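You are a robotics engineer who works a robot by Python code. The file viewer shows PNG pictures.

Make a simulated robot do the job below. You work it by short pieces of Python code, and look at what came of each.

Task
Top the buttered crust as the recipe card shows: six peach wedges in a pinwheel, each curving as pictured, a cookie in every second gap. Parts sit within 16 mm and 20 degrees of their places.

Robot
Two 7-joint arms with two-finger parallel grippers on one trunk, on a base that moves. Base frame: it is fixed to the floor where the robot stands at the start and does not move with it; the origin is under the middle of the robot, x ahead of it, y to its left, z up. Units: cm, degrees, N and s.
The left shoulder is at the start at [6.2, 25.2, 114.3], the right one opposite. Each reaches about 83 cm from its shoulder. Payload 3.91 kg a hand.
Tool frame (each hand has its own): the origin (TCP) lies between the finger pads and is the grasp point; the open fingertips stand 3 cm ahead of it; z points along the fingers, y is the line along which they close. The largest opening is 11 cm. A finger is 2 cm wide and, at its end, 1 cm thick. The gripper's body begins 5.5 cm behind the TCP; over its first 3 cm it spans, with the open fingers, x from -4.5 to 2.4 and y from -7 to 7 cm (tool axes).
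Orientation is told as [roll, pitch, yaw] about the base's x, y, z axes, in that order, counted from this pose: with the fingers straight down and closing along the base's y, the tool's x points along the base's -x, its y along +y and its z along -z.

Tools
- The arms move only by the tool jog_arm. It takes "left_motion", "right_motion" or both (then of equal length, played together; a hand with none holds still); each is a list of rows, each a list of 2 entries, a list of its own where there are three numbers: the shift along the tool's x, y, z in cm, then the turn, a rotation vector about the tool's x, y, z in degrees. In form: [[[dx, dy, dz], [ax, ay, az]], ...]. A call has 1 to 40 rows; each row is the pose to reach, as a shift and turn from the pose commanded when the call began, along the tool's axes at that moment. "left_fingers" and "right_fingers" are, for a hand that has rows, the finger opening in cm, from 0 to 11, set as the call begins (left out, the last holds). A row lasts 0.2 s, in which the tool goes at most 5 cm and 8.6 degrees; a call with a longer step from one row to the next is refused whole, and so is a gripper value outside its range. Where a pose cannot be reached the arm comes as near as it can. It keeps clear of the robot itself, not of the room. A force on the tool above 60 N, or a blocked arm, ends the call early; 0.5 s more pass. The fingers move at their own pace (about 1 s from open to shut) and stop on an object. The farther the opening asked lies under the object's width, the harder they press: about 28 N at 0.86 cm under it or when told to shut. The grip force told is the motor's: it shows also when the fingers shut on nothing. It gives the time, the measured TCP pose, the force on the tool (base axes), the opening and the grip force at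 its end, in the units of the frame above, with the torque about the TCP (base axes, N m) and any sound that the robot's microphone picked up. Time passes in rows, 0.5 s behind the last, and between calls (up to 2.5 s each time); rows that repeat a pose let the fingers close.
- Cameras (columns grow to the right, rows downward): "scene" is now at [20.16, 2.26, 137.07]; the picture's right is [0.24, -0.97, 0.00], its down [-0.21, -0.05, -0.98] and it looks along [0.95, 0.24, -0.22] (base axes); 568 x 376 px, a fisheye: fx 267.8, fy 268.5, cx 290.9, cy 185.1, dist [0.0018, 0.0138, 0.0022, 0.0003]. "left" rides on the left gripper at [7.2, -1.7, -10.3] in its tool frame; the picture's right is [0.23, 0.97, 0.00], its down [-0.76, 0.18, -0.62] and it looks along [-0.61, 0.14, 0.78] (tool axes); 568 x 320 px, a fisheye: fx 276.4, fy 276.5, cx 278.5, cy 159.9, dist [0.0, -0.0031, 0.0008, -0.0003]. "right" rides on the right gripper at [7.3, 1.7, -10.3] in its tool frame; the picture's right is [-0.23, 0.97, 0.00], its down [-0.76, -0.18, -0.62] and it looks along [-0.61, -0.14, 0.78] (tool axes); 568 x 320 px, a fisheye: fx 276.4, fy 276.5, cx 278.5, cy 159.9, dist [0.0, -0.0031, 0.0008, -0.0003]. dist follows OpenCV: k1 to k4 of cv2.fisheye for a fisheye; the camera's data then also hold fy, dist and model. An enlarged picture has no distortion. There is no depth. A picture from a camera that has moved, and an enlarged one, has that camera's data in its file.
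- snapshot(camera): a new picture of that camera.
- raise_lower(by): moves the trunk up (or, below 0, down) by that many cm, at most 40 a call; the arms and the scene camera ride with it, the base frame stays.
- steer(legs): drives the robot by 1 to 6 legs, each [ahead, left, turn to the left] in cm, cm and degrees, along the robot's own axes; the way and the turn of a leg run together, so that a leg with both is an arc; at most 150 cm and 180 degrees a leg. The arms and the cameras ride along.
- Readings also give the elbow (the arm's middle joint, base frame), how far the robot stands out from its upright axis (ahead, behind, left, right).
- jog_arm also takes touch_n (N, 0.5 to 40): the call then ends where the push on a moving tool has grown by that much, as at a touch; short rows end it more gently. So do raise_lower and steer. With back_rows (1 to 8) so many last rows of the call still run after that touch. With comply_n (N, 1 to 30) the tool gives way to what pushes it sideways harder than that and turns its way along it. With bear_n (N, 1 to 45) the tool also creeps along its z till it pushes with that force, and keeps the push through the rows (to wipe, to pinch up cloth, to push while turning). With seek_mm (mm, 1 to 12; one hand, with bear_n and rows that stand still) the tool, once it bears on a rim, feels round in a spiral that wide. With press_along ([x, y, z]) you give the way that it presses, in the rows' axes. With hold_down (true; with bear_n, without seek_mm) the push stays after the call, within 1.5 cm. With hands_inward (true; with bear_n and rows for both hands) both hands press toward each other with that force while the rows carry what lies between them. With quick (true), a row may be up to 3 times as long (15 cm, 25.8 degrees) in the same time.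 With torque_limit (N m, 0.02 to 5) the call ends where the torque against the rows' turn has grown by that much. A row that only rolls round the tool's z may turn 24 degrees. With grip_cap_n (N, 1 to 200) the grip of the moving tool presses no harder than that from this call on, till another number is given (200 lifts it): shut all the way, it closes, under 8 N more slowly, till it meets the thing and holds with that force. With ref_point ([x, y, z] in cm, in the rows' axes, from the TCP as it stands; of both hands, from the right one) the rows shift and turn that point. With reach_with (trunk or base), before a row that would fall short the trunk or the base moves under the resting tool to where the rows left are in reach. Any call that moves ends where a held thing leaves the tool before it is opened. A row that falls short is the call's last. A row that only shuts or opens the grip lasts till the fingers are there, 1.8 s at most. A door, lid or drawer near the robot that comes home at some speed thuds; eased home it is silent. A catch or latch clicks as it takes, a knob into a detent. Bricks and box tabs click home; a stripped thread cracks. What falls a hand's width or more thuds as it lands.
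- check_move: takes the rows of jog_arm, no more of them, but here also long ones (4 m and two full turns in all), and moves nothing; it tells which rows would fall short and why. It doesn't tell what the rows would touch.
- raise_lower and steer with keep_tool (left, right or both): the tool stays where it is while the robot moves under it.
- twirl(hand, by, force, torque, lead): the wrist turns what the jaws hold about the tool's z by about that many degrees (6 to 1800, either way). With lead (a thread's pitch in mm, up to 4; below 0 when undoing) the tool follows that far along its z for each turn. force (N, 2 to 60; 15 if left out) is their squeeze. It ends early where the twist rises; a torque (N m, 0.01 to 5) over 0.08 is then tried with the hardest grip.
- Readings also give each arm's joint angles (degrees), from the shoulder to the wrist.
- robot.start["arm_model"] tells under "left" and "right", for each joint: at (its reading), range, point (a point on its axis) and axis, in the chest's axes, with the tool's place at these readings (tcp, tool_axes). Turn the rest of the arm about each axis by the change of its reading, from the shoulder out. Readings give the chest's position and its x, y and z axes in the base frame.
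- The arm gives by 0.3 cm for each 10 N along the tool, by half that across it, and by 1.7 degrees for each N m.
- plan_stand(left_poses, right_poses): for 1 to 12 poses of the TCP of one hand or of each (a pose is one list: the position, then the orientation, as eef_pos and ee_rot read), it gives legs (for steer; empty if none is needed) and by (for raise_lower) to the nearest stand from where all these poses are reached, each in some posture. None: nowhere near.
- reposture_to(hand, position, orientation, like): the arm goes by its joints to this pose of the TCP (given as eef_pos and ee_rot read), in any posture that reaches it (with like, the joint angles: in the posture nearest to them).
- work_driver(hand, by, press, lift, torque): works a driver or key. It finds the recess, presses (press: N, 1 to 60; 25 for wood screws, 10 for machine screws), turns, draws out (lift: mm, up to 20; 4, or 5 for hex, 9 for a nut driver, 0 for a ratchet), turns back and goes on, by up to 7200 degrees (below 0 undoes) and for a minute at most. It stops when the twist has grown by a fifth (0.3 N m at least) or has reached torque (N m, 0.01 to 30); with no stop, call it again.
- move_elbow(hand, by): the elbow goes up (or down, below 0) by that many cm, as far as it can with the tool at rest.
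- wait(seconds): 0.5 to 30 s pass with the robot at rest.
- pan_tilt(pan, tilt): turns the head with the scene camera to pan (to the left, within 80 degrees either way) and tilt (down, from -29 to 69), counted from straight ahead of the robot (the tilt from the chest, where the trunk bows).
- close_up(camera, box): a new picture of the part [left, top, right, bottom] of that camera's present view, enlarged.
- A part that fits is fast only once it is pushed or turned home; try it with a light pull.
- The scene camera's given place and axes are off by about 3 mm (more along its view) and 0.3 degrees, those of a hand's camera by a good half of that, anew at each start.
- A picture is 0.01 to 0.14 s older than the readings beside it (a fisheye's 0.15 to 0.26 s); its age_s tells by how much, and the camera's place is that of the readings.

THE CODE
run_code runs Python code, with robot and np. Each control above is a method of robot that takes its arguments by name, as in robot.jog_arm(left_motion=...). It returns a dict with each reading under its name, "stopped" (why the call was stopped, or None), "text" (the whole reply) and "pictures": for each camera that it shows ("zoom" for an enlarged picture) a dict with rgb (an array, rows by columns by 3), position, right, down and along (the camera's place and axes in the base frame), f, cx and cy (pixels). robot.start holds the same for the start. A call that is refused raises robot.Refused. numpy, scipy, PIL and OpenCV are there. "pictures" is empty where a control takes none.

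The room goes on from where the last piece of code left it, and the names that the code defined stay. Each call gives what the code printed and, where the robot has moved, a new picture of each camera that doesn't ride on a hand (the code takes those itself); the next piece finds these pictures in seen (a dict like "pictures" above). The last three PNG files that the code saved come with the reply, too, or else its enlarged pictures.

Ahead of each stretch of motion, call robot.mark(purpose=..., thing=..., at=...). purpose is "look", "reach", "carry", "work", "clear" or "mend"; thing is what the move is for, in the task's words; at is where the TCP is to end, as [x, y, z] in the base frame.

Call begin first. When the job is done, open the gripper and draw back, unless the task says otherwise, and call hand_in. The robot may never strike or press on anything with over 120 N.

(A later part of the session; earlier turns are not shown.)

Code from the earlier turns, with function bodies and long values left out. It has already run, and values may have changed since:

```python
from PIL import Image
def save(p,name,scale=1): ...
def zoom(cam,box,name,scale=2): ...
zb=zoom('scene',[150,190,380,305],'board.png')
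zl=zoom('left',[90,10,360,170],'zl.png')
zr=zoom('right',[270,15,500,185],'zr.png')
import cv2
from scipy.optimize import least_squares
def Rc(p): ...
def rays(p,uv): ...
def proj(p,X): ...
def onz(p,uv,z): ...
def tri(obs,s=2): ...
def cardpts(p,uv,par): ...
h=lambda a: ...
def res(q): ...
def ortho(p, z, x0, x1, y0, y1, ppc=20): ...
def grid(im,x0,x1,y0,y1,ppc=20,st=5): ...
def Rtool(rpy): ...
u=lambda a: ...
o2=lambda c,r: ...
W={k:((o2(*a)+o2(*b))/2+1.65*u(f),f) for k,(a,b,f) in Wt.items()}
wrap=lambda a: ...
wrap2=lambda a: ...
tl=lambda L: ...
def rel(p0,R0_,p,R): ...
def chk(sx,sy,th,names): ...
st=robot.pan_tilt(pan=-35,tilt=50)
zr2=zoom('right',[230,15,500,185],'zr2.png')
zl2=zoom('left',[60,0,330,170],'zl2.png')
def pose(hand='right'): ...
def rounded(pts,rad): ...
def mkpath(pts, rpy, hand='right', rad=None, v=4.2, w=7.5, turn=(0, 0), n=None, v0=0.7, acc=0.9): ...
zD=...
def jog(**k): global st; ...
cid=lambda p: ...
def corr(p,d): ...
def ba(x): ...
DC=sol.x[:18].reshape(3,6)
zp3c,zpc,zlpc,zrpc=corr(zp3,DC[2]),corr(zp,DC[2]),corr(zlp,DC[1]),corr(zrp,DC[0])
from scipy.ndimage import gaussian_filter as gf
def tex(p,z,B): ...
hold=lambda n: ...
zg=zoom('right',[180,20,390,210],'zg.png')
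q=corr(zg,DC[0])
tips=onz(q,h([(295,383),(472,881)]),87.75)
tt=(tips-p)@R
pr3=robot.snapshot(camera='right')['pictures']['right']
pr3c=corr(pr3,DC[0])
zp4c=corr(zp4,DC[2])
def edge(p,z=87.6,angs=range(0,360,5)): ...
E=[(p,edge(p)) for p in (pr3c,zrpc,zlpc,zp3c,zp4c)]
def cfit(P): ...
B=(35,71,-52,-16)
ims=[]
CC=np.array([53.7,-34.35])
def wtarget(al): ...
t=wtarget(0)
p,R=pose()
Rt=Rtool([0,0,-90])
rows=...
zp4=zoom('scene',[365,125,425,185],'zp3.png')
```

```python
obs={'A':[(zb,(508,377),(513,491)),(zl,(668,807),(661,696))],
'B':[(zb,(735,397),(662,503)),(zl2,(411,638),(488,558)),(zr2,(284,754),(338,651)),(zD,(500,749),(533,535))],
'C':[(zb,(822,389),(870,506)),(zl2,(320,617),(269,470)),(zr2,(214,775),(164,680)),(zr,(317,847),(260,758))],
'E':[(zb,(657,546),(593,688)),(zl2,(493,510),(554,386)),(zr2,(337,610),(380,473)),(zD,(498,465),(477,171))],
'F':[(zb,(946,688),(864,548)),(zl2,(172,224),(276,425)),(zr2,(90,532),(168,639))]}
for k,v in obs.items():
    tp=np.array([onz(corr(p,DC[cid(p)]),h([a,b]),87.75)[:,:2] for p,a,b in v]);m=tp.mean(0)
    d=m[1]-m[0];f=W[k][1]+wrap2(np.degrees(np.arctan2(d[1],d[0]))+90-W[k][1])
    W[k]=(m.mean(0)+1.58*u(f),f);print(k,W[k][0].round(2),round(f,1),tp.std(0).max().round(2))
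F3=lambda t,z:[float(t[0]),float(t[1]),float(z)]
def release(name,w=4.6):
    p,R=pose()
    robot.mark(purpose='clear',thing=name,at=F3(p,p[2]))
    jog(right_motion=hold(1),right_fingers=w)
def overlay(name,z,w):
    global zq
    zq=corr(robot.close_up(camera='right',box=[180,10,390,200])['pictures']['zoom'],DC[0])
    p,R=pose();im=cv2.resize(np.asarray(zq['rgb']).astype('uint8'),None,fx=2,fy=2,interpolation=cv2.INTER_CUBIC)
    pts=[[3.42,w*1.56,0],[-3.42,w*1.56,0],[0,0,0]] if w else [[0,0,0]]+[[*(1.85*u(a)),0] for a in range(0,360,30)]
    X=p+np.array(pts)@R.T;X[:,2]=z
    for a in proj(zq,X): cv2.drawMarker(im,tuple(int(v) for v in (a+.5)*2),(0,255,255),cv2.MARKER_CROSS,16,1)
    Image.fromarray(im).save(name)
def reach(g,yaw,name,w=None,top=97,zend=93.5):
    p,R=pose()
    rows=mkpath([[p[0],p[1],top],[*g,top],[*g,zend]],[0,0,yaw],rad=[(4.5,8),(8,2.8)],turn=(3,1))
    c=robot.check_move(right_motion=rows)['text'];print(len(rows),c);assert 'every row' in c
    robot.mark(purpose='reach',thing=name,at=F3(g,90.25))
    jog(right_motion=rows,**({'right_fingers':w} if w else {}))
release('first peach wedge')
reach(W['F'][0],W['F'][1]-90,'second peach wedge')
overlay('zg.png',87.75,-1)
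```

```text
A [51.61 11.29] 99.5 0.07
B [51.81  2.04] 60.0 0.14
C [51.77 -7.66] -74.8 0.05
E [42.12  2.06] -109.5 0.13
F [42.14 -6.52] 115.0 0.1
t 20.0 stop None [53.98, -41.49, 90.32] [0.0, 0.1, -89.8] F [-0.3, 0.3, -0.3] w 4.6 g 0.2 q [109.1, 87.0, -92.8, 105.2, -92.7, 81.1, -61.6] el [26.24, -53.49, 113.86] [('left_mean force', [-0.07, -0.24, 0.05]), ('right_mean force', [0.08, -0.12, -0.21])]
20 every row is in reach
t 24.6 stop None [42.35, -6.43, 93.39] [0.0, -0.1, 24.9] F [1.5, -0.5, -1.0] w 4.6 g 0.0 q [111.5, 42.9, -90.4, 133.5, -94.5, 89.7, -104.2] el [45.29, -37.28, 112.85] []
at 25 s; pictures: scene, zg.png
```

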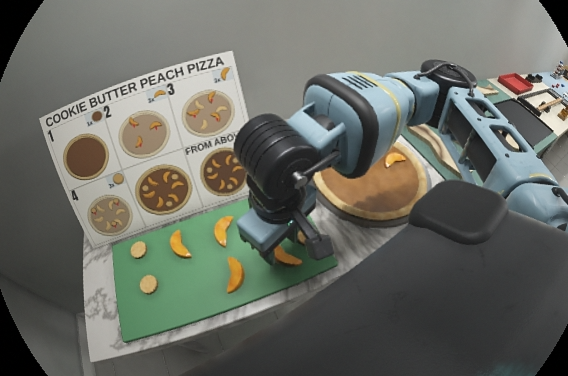

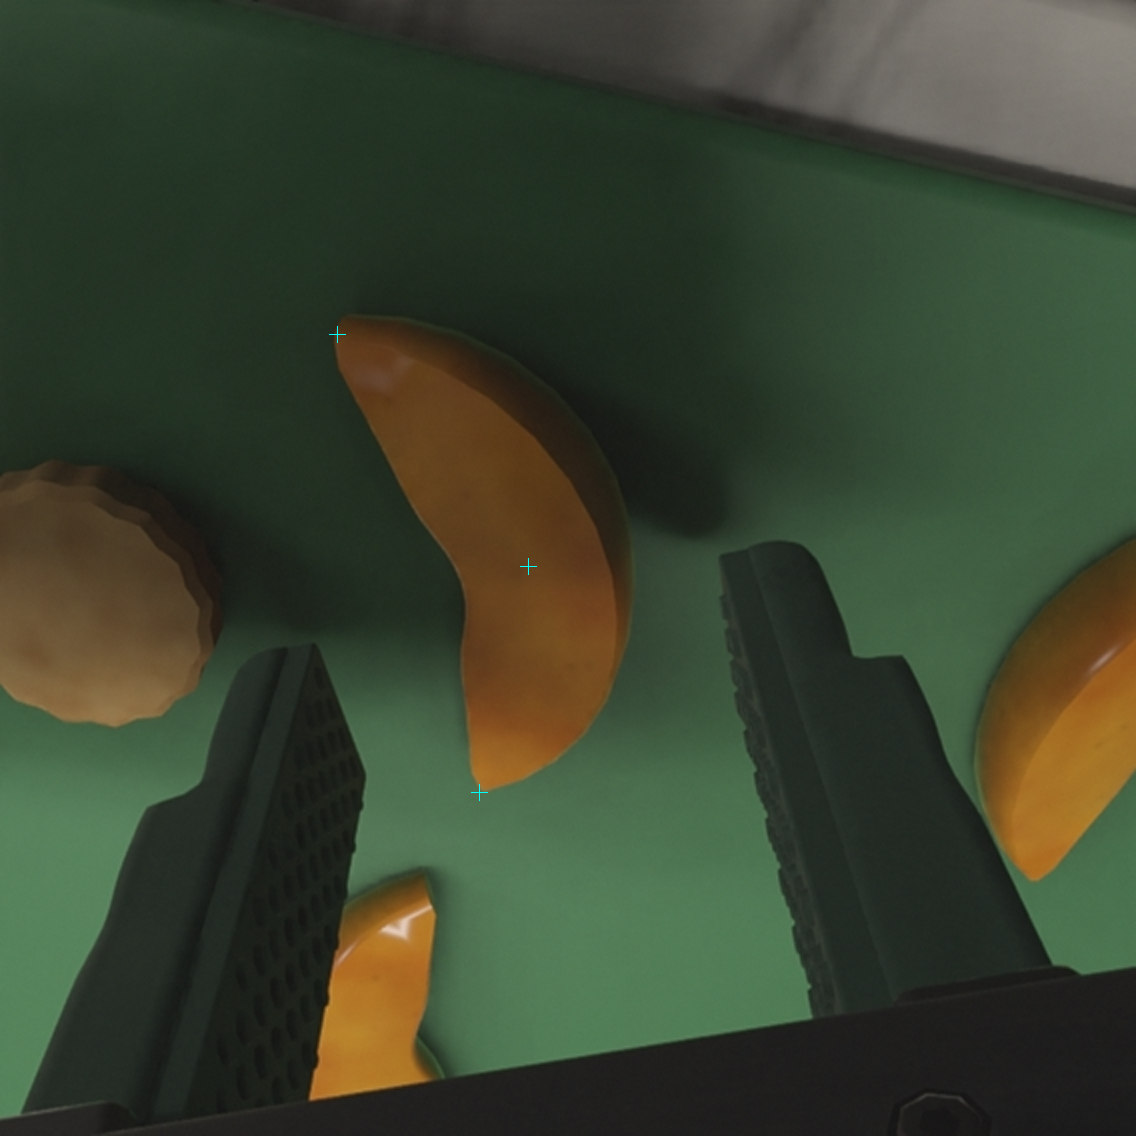

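```python
def grip(lo,hi):
    global zgrip
    jog(right_motion=hold(1),right_fingers=0,grip_cap_n=8)
    zgrip=st['right_eef_pos'][2]
    assert lo<st['right_grip_width']<hi and st['stopped'] is None
def carry(t,yaw,name,top=97.5):
    p,R=pose();zt_=zgrip+0.05
    rows=mkpath([[p[0],p[1],top],[*t,top],[*t,zt_+1.0]],[0,0,yaw],rad=[(5,8),(8,4)],turn=(3,2))
    c=robot.check_move(right_motion=rows)['text'];print(len(rows),c);assert 'every row' in c
    robot.mark(purpose='carry',thing=name,at=F3(t,zt_))
    jog(right_motion=rows);assert st['stopped'] is None and st['right_grip_width']>2
def setdown(t,yaw):
    p,R=pose();Rt=Rtool([0,0,yaw]);zt_=zgrip+0.05
    zs=np.r_[np.linspace(p[2],zt_,4)[1:],zt_-0.15,zt_-0.3,zt_-0.42]
    rows=[rel(p,R,[*(p[:2]+(t-p[:2])*min(1,(i+1)/2)),z],Rt) for i,z in enumerate(zs)]
    jog(right_motion=rows,touch_n=2)
p,R=pose()
jog(right_motion=mkpath([[p[0],p[1],90.25]],[0,0,24.9],v=2,v0=0.5,acc=0.5))
grip(2.2,2.9)
overlay('zg.png',87.75,-1)
carry(wtarget(120),30,'second peach wedge')
setdown(wtarget(120),30)
overlay('zg2.png',87.8,-1)
zp4=zoom('scene',[300,115,440,235],'zp3.png')
```

```text
t 25.8 stop None [42.13, -6.51, 90.33] [0.0, 0.2, 25.0] F [0.3, -0.2, -0.1] w 4.6 g 0.1 q [107.7, 42.8, -93.1, 132.8, -100.0, 87.8, -104.5] el [45.1, -37.06, 110.87] []
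t 27.5 stop None [42.11, -6.51, 90.35] [0.0, 0.2, 25.0] F [-0.5, 0.2, -0.1] w 2.51 g 6.7 q [107.8, 42.8, -93.1, 132.8, -100.0, 87.8, -104.4] el [45.1, -37.06, 110.87] [('left_mean force', [0.04, 0.05, -0.14]), ('right_mean force', [0.13, 0.18, 0.28])]
13 every row is in reach
t 30.4 stop None [59.78, -30.7, 91.1] [0.0, 0.0, 29.7] F [0.6, 0.4, -0.3] w 2.52 g 6.8 q [107.2, 69.4, -87.9, 100.9, -93.9, 84.9, -167.9] el [35.03, -48.79, 113.24] []
t 31.9 stop None [60.04, -30.34, 90.22] [0.0, -0.2, 30.2] F [0.5, 0.3, 0.1] w 2.52 g 6.1 q [106.2, 68.6, -88.2, 100.2, -94.6, 83.7, -168.2] el [35.0, -48.46, 112.32] []
zp3.png (568, 568, 3) {'position': array([ 22.74,   0.68, 132.02]), 'right': array([-0.4211, -0.907 ,  0.    ]), 'down': array([-0.6941,  0.3223, -0.6437]), 'along': array([ 0.5839, -0.2711, -0.7653]), 'f': 941.9, 'cx': -32.4, 'cy': 325.6, 'age_s': 0.238}
at 32 s; pictures: scene, zg.png, zg2.png, zp3.png
```

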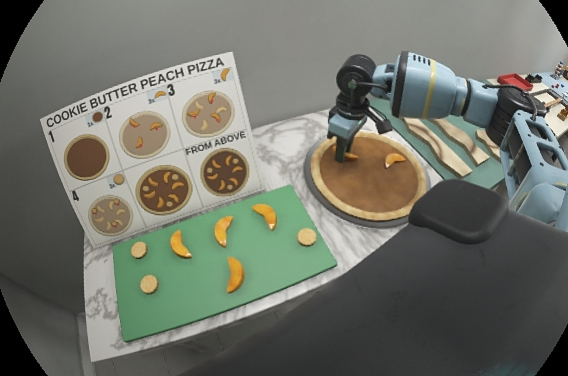

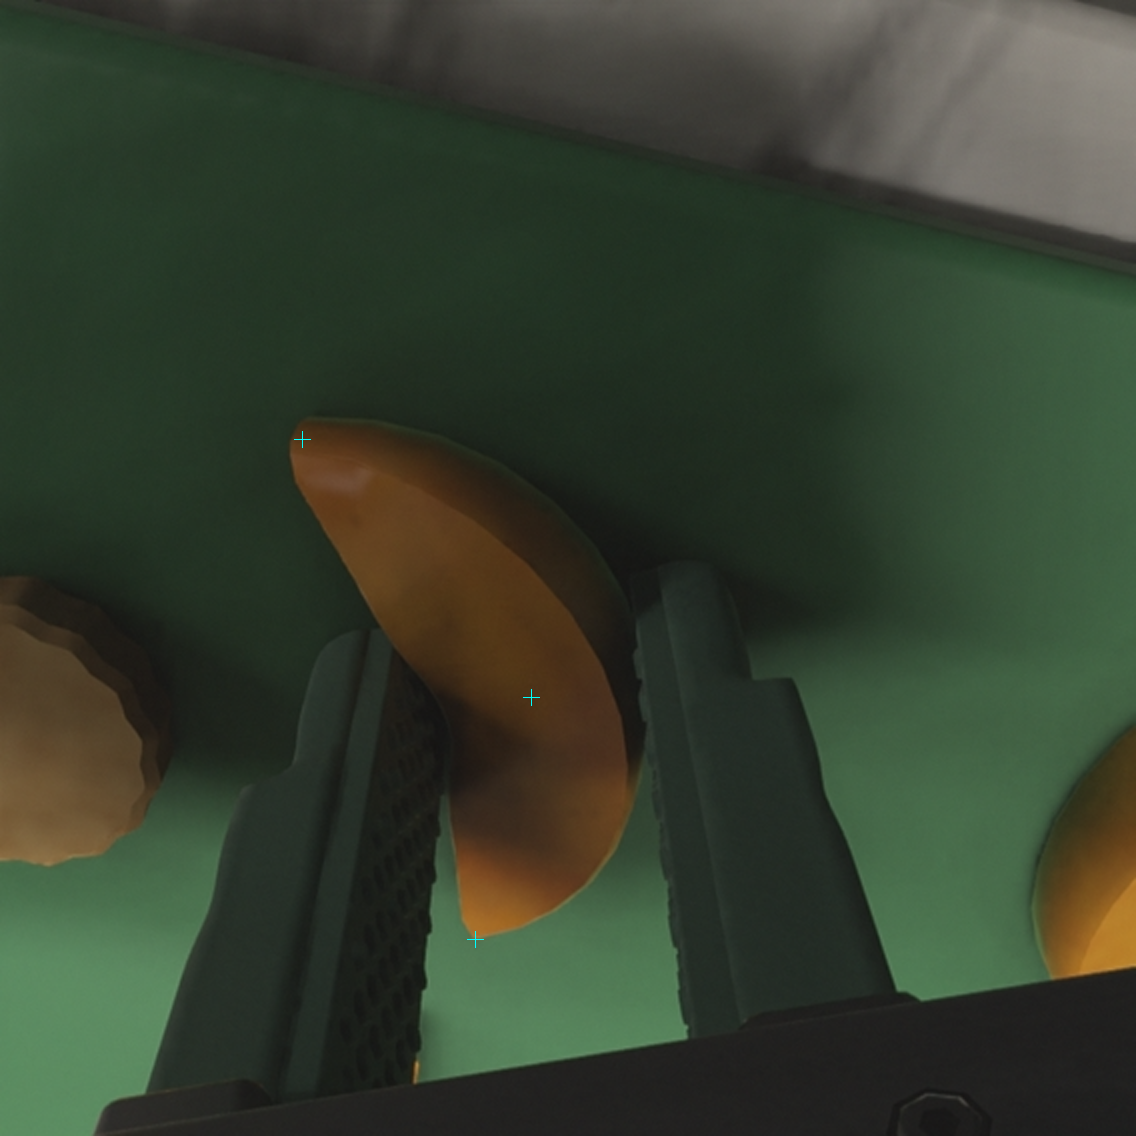

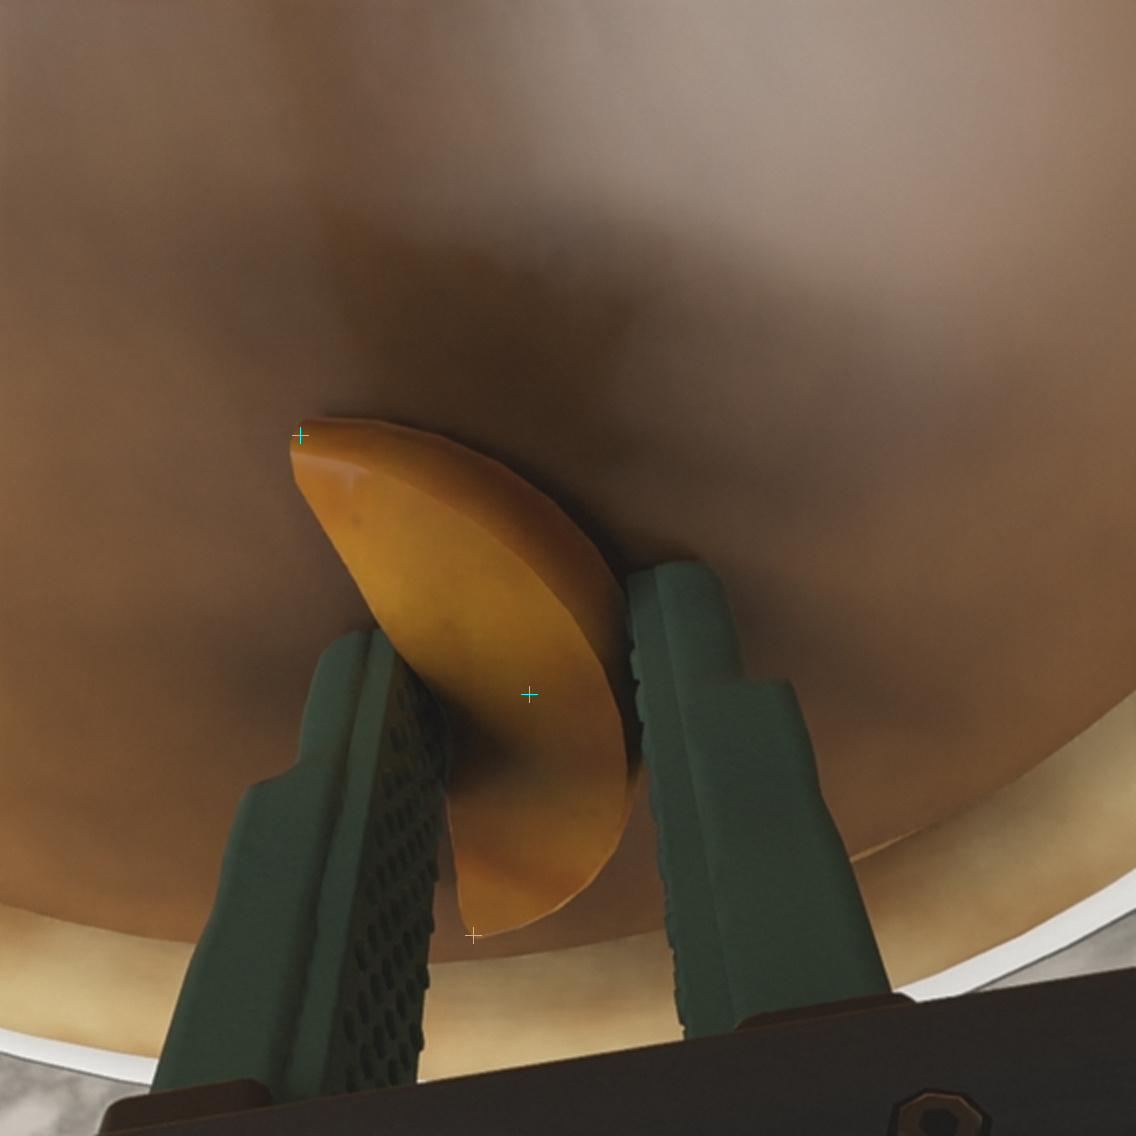

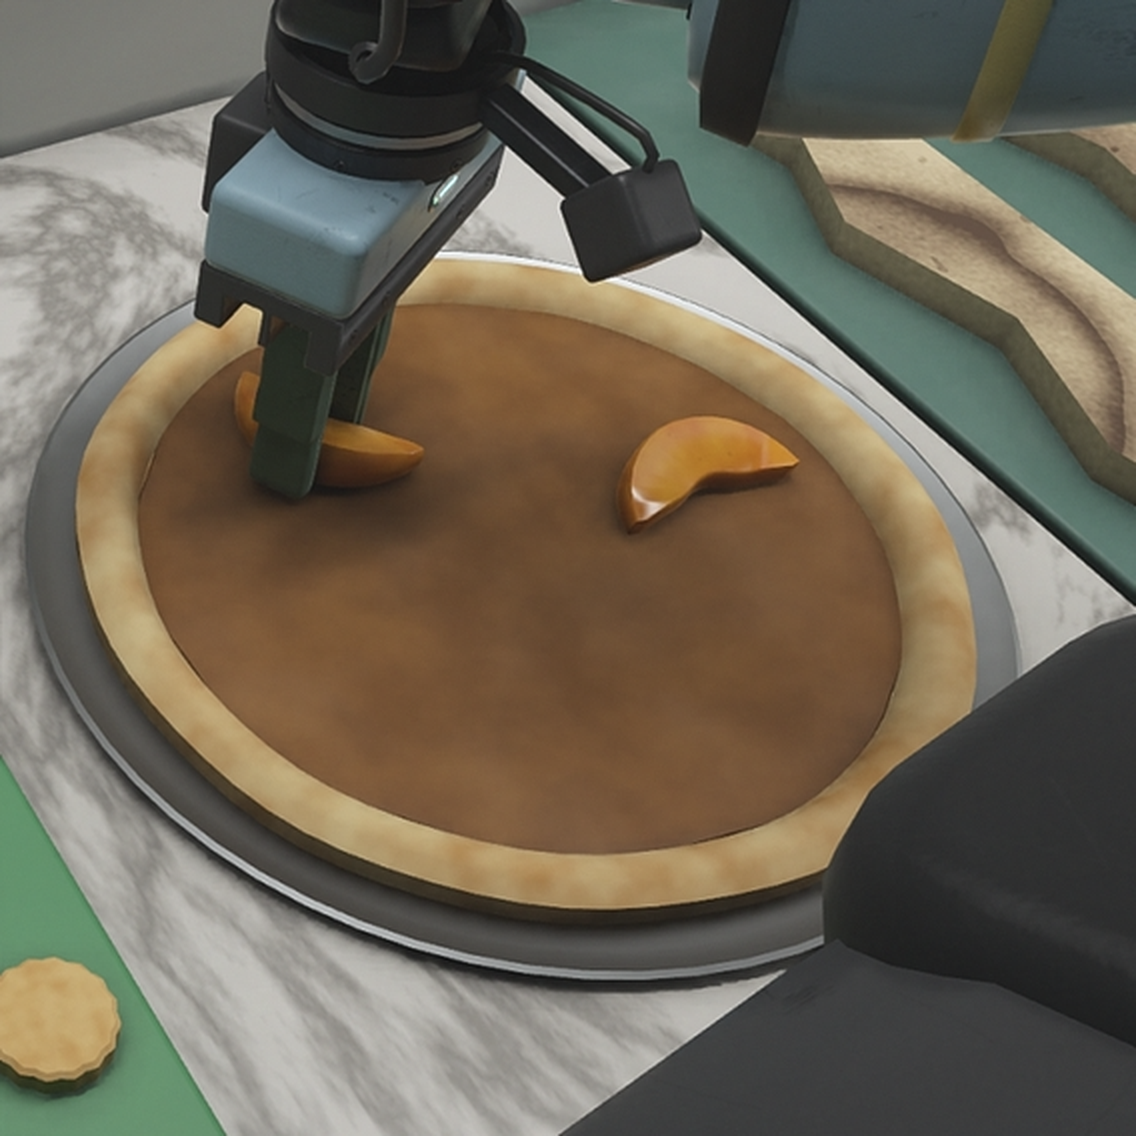

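```python
def reach(g,yaw,name,w=None,top=97,zend=90.4):
    p,R=pose()
    rows=mkpath([[p[0],p[1],top],[*g,top],[*g,zend]],[0,0,yaw],rad=[(4.2,8),(8,3.6)],turn=(3,3.5))
    # ease the last stretch down
    a,b=rows[-2:];rows.insert(-1,[list((np.array(a[0])*.35+np.array(b[0])*.65)),b[1]])
    c=robot.check_move(right_motion=rows)['text'];print(len(rows),c);assert 'every row' in c
    robot.mark(purpose='reach',thing=name,at=F3(g,90.3))
    jog(right_motion=rows,**({'right_fingers':w} if w else {}))
release('second peach wedge')
overlay('zg2.png',87.75,-1)
reach(W['C'][0],W['C'][1]+90,'third peach wedge')
overlay('zg.png',87.75,1)
```

```text
t 32.5 stop None [60.04, -30.34, 90.21] [0.0, -0.2, 30.2] F [0.4, -0.1, -1.3] w 4.6 g 0.2 q [106.2, 68.6, -88.2, 100.2, -94.6, 83.7, -168.3] el [35.0, -48.46, 112.32] [('left_mean force', [0.18, 0.16, -0.13]), ('right_mean force', [-0.11, 0.02, 0.0])]
13 every row is in reach
t 35.4 stop None [51.86, -7.72, 90.41] [-0.1, 0.2, 14.9] F [0.4, 0.0, 0.1] w 4.6 g 0.0 q [108.8, 43.5, -91.2, 115.3, -97.2, 86.9, -112.8] el [44.77, -37.51, 111.76] []
at 35 s; pictures: scene, zg2.png, zg.png
```

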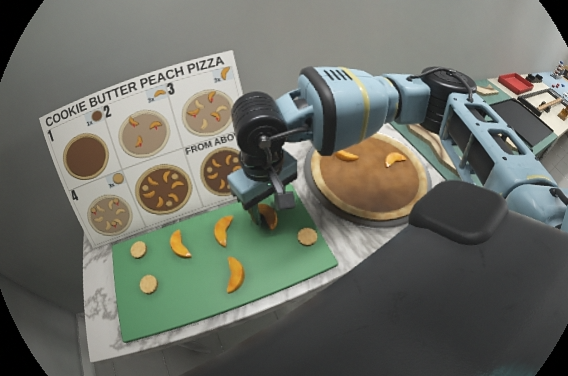

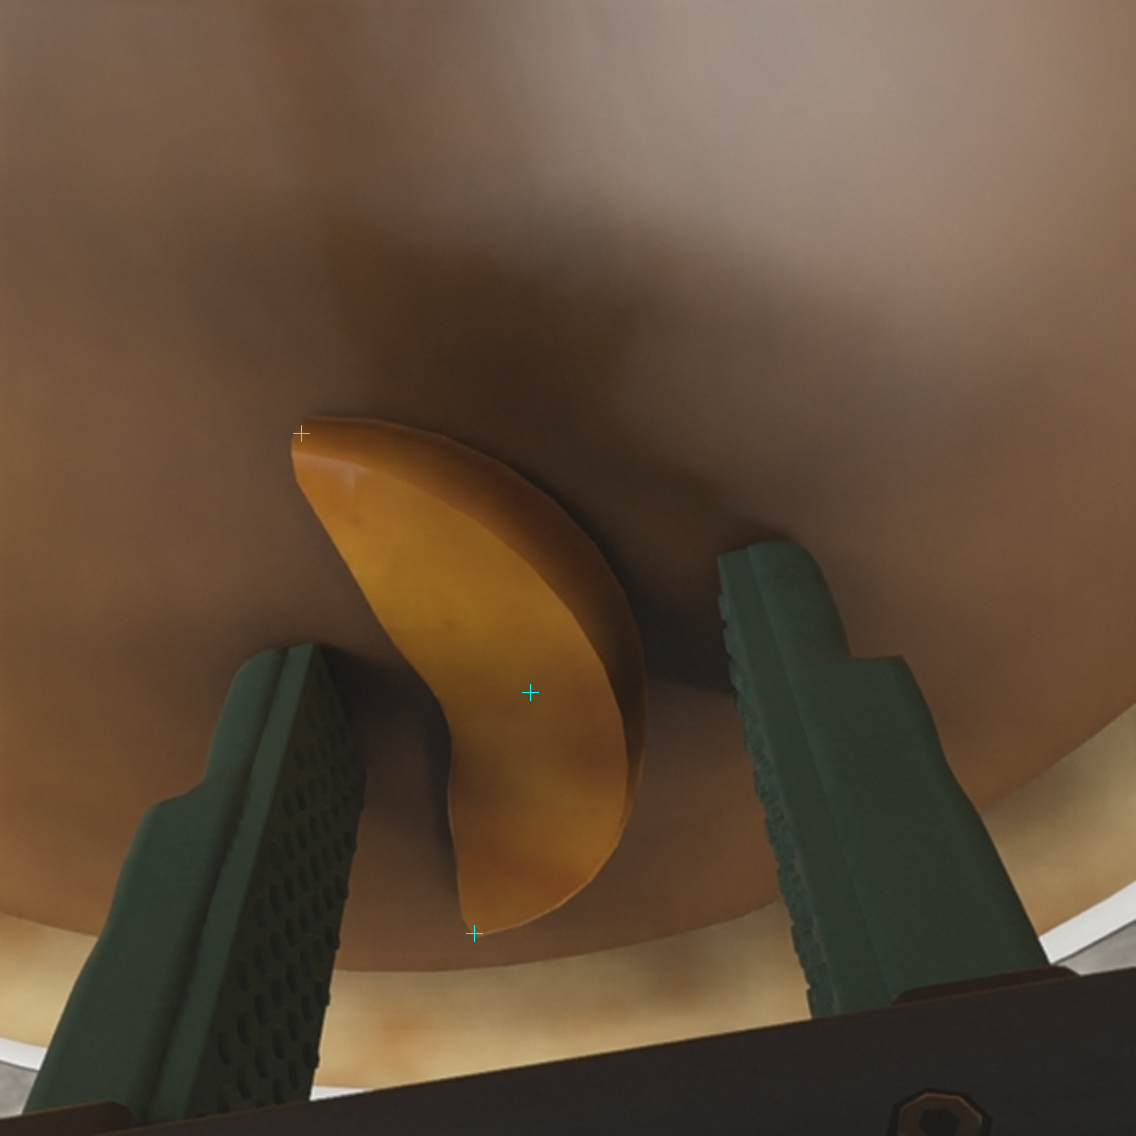

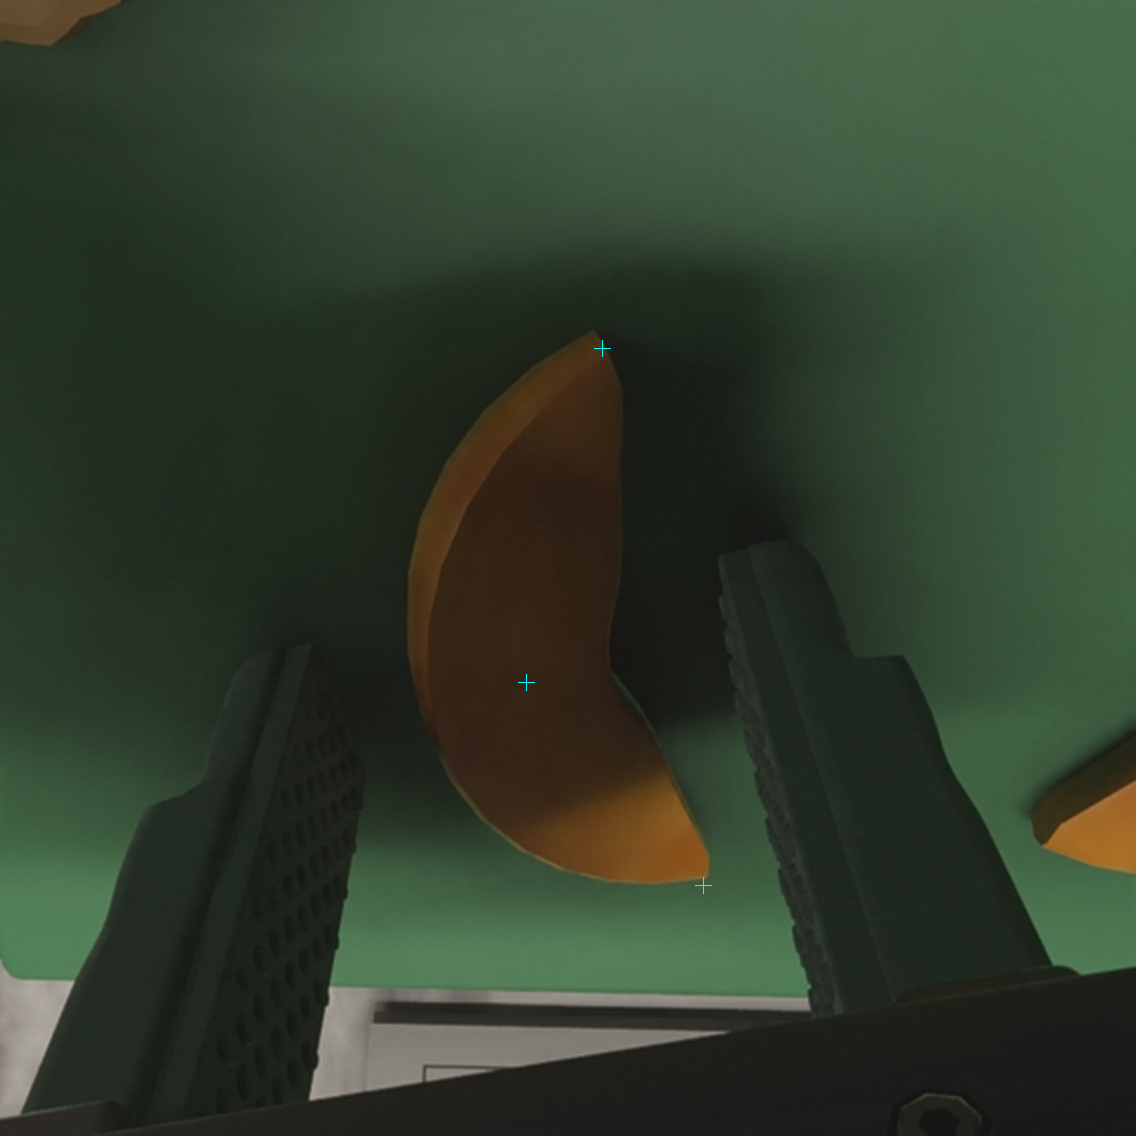

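```python
def setdown(t,yaw):
    p,R=pose();Rt=Rtool([0,0,yaw]);zt_=zgrip
    zs=np.r_[np.linspace(p[2],zt_,4)[1:],zt_-0.17,zt_-0.32,zt_-0.45]
    rows=[rel(p,R,[*(p[:2]+(t-p[:2])*0.6*min(1,(i+1)/2)),z],Rt) for i,z in enumerate(zs)]
    jog(right_motion=rows,touch_n=2)
grip(2.2,2.9)
carry(wtarget(240),-30,'third peach wedge')
setdown(wtarget(240),-30);print(wtarget(240))
overlay('zg2.png',87.75,1)
```

```text
t 37.2 stop None [51.86, -7.72, 90.42] [-0.1, 0.1, 15.0] F [-0.3, -0.8, 0.1] w 2.48 g 7.1 q [108.8, 43.5, -91.2, 115.3, -97.2, 86.8, -112.8] el [44.77, -37.51, 111.76] [('left_mean force', [0.0, 0.01, -0.15]), ('right_mean force', [-0.15, -0.01, -0.02])]
12 every row is in reach
t 40.0 stop None [47.21, -30.91, 91.49] [-0.2, 0.1, -30.0] F [-0.5, 0.7, -0.5] w 2.51 g 7.0 q [104.4, 86.2, -87.2, 128.3, -95.7, 84.1, -97.4] el [26.4, -53.38, 114.07] []
t 41.7 stop stopped in row 6 (right hand): the force on the tool changed by as much as was asked; the commanded pose now lies on the row's line, as far along as the tool got [47.26, -30.92, 90.24] [0.3, 0.2, -30.0] F [0.2, -0.9, 0.0] w 2.51 g 6.7 q [102.7, 86.0, -88.0, 127.9, -97.2, 81.8, -97.4] el [26.52, -53.29, 113.97] [('stopped in row 6 (right hand)', "the force on the tool changed by as much as was asked; the commanded pose now lies on the row's line, as far along as the tool got")]
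[ 47.24533506 -30.96980762]
at 42 s; pictures: scene, zg2.png
```

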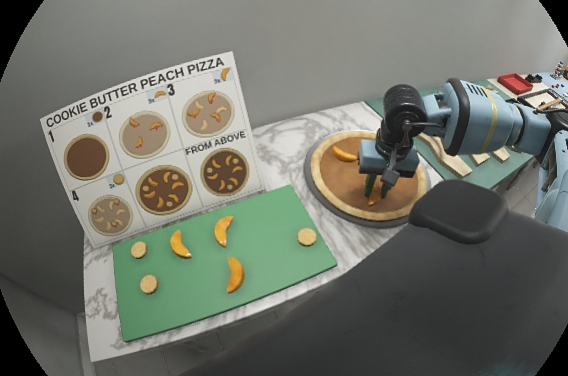

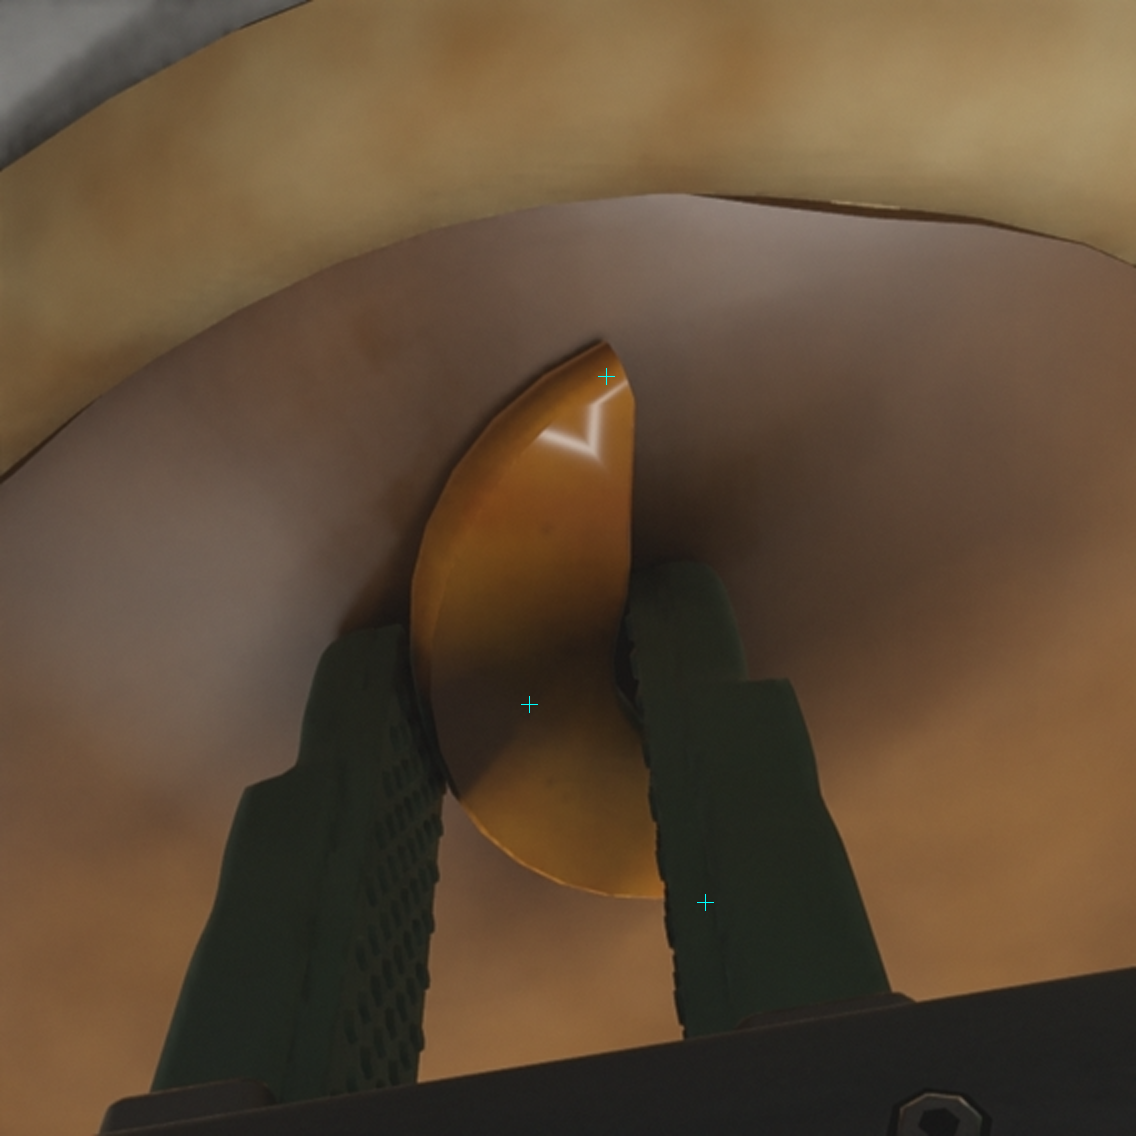

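```python
release('third peach wedge')
reach(W['A'][0],W['A'][1]-90,'fourth peach wedge')
overlay('zg.png',87.75,-1)
def crustmap(name):
    global zpm
    zpm=corr(robot.close_up(camera='scene',box=[300,115,440,235])['pictures']['zoom'],DC[2])
    B=(37,70,-51,-18);k=30
    im=ortho(zpm,87.7,*B,k).copy()
    px=lambda P:(int(round((B[3]-P[1])*k)),int(round((B[1]-P[0])*k)))
    for al in range(0,360,60):
        for s_ in (-1,1): cv2.drawMarker(im,px(wtarget(al)-1.56*u(al)+s_*3.42*u(al-90)),(0,255,255),cv2.MARKER_CROSS,14,1)
    for th in (-58,62,182): cv2.circle(im,px(CC+8.95*u(th)),int(1.85*k),(0,255,255),1)
    Image.fromarray(im).save(name)
crustmap('o.png')
```

```text
t 42.2 stop None [47.26, -30.92, 90.24] [0.2, 0.2, -30.0] F [-0.2, -0.4, 0.3] w 4.6 g 0.0 q [102.7, 86.0, -88.0, 127.9, -97.3, 81.8, -97.4] el [26.52, -53.29, 113.97] [('left_mean force', [0.02, -0.49, -0.07]), ('right_mean force', [0.22, -0.68, -0.1])]
17 every row is in reach
t 46.1 stop None [51.55, 11.37, 90.39] [-0.4, -0.3, 9.4] F [-0.9, -0.4, 0.3] w 4.6 g 0.0 q [107.2, 10.9, -89.1, 90.9, -98.6, 89.7, -99.3] el [48.43, -19.13, 109.85] []
at 46 s; pictures: scene, zg.png, o.png
```

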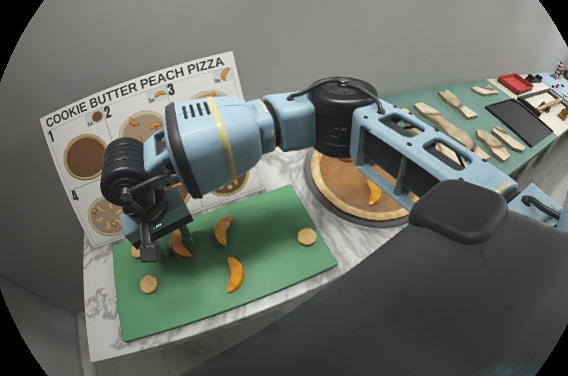

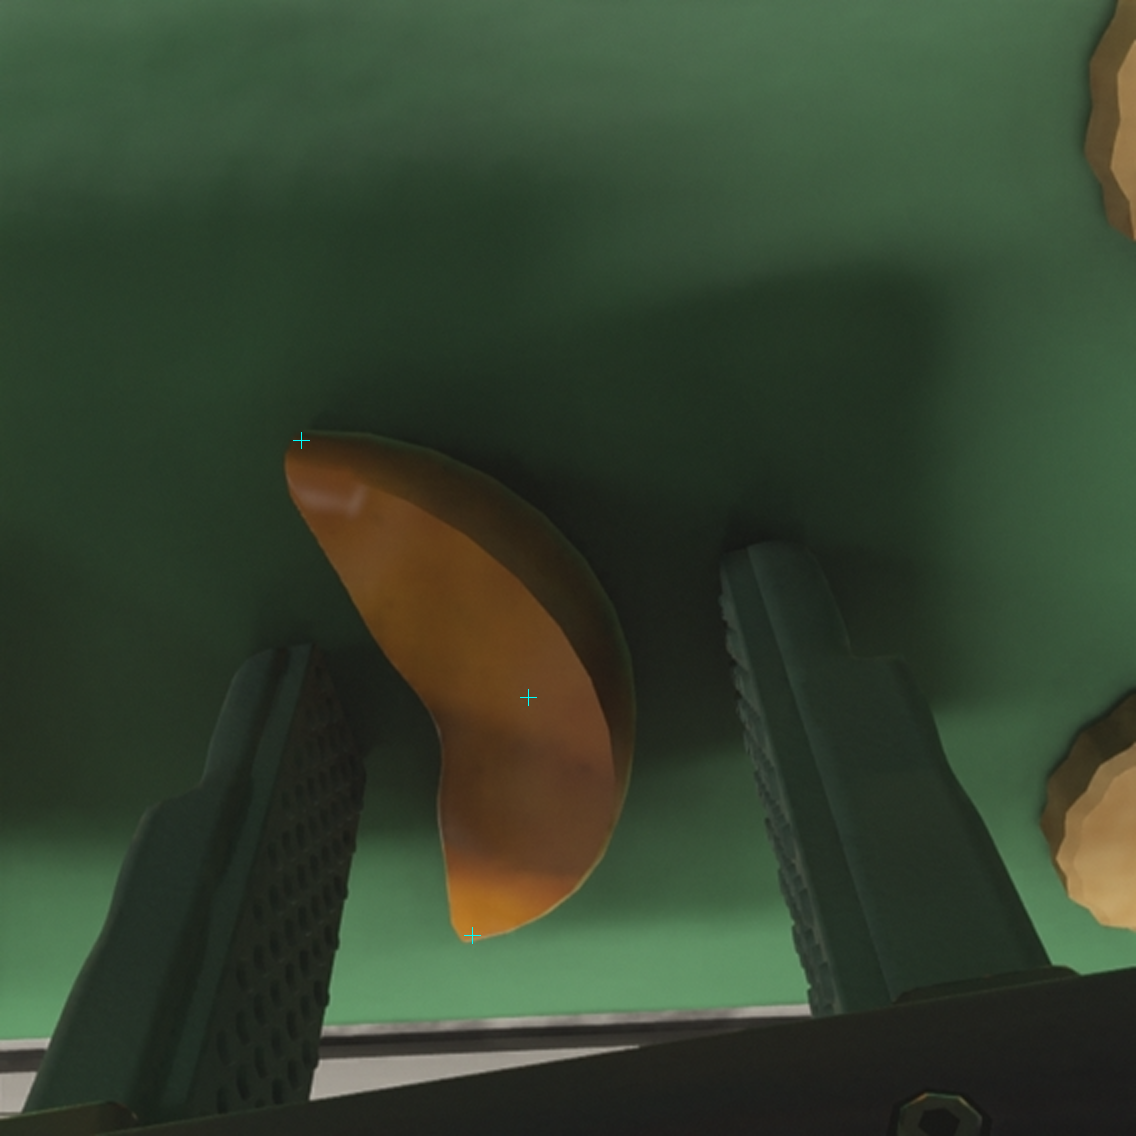

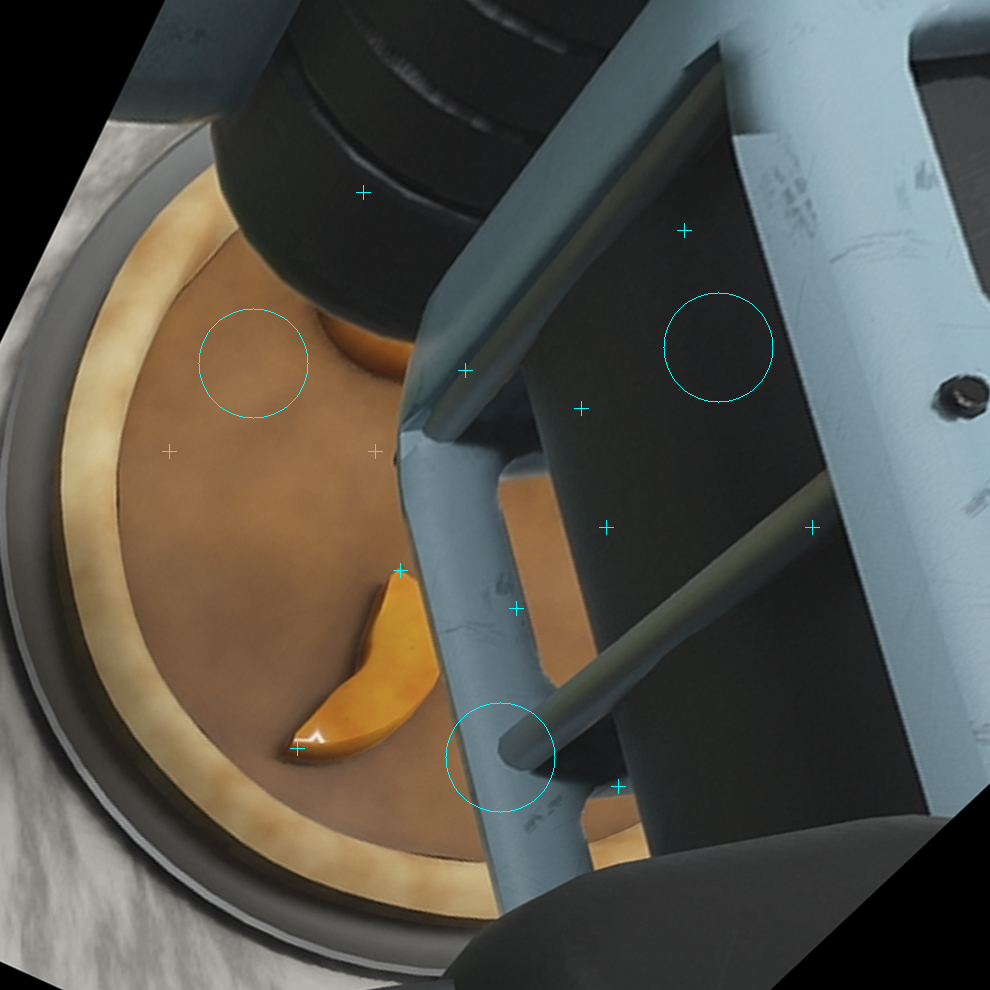

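```python
grip(2.2,2.9)
carry(wtarget(60),-30,'fourth peach wedge')
setdown(wtarget(60),-30);print(wtarget(60))
overlay('zg2.png',87.75,-1)
crustmap('o.png')
```

```text
t 47.8 stop None [51.54, 11.38, 90.37] [-0.4, -0.3, 9.4] F [0.2, -0.4, 0.0] w 2.52 g 7.2 q [107.2, 10.9, -89.1, 90.9, -98.6, 89.7, -99.3] el [48.43, -19.13, 109.85] [('left_mean force', [-0.08, -0.07, -0.14]), ('right_mean force', [0.09, -0.24, -0.05])]
18 every row is in reach
t 51.8 stop None [60.35, -37.74, 91.23] [0.1, 0.2, -29.8] F [0.2, 0.1, -0.3] w 2.49 g 7.1 q [103.0, 74.5, -82.9, 94.3, -93.4, 85.3, -120.3] el [32.44, -50.61, 112.96] []
t 53.4 stop stopped in row 6 (right hand): the force on the tool changed by as much as was asked; the commanded pose now lies on the row's line, as far along as the tool got [60.26, -37.66, 90.25] [0.1, 0.2, -29.8] F [0.6, 0.0, 0.2] w 2.49 g 7.1 q [101.8, 74.5, -83.2, 94.4, -93.9, 83.8, -120.2] el [32.33, -50.44, 112.76] [('stopped in row 6 (right hand)', "the force on the tool changed by as much as was asked; the commanded pose now lies on the row's line, as far along as the tool got")]
[ 60.15466494 -37.73019238]
at 53 s; pictures: scene, zg2.png, o.png
```

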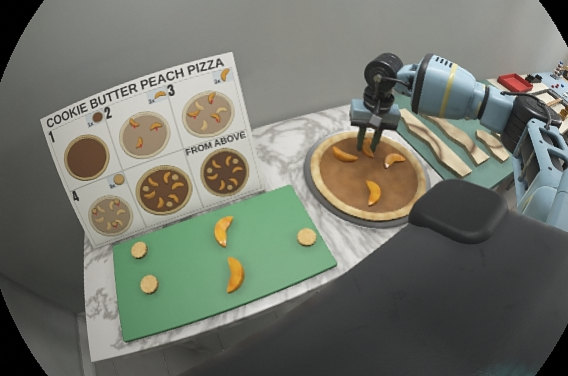

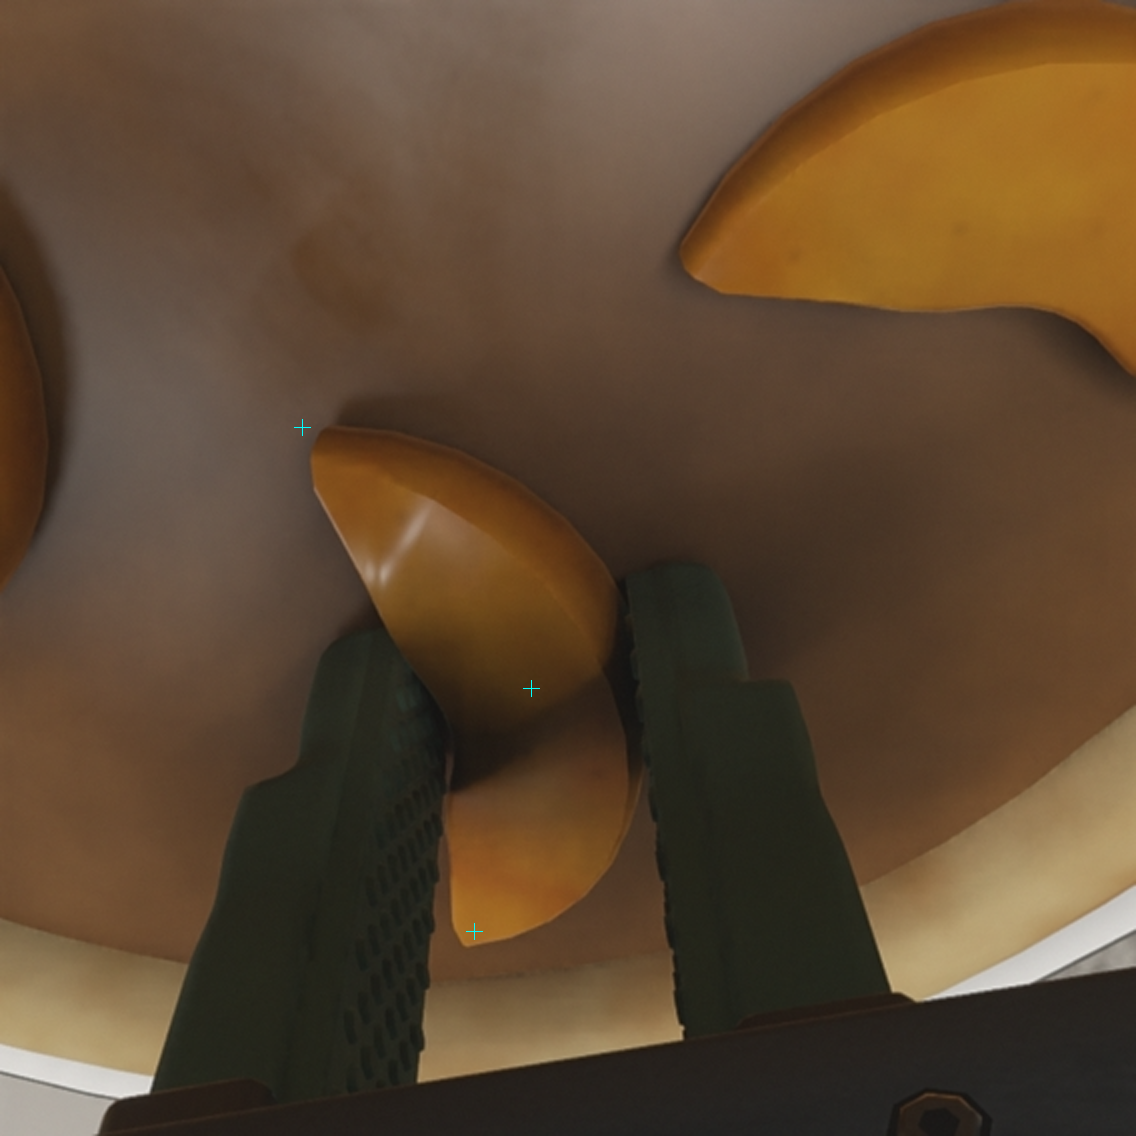

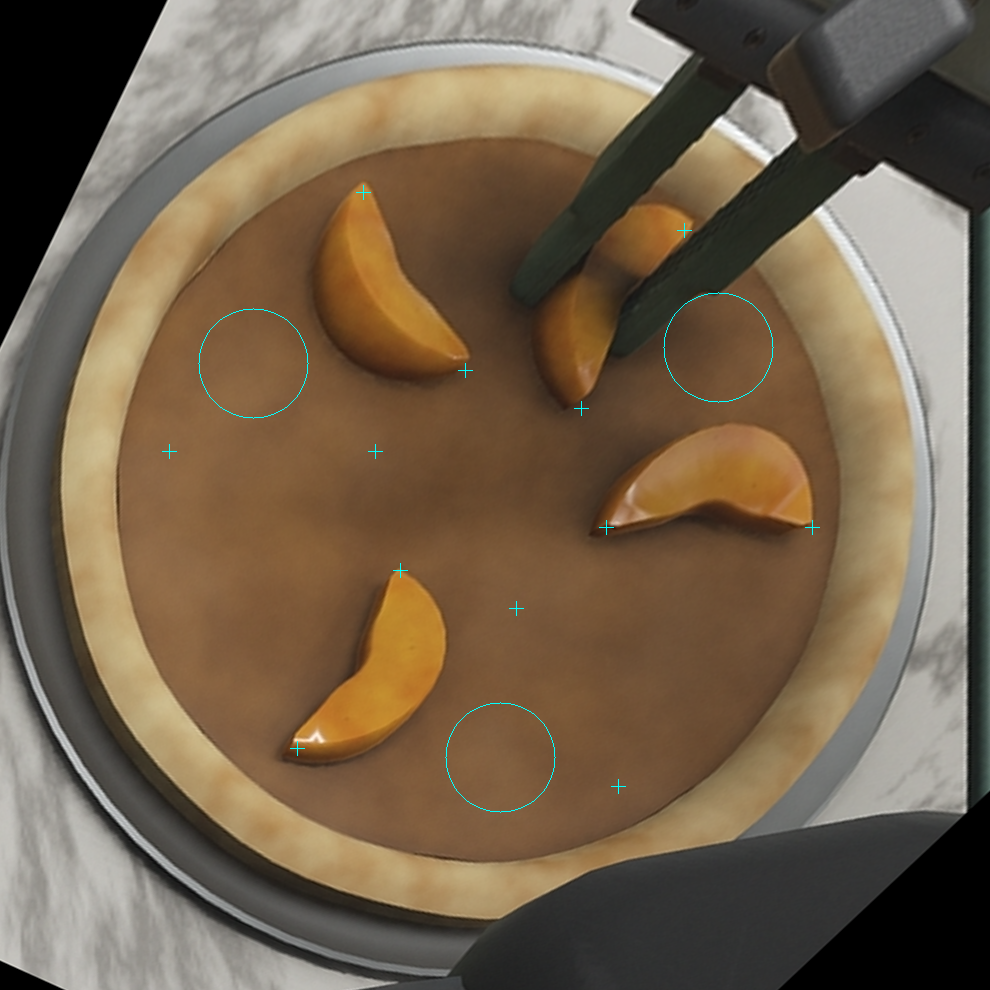

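```python
release('fourth peach wedge')
reach(W['E'][0],W['E'][1]+90,'fifth peach wedge')
overlay('zg.png',87.75,1)
```

```text
t 53.9 stop None [60.3, -37.75, 90.26] [0.2, 0.2, -29.8] F [0.2, 0.1, 0.0] w 4.58 g 0.0 q [101.8, 74.6, -83.1, 94.4, -93.8, 83.8, -120.3] el [32.1, -50.49, 112.73] [('left_mean force', [0.28, 0.44, -0.32]), ('right_mean force', [-0.28, -0.12, 0.04])]
17 every row is in reach
t 57.7 stop None [42.2, 2.18, 90.33] [-0.3, 0.0, -19.7] F [-0.7, -0.4, -0.9] w 4.58 g 0.1 q [103.1, 26.0, -88.7, 121.9, -101.5, 92.6, -54.6] el [47.45, -27.91, 108.66] []
at 58 s; pictures: scene, zg.png
```

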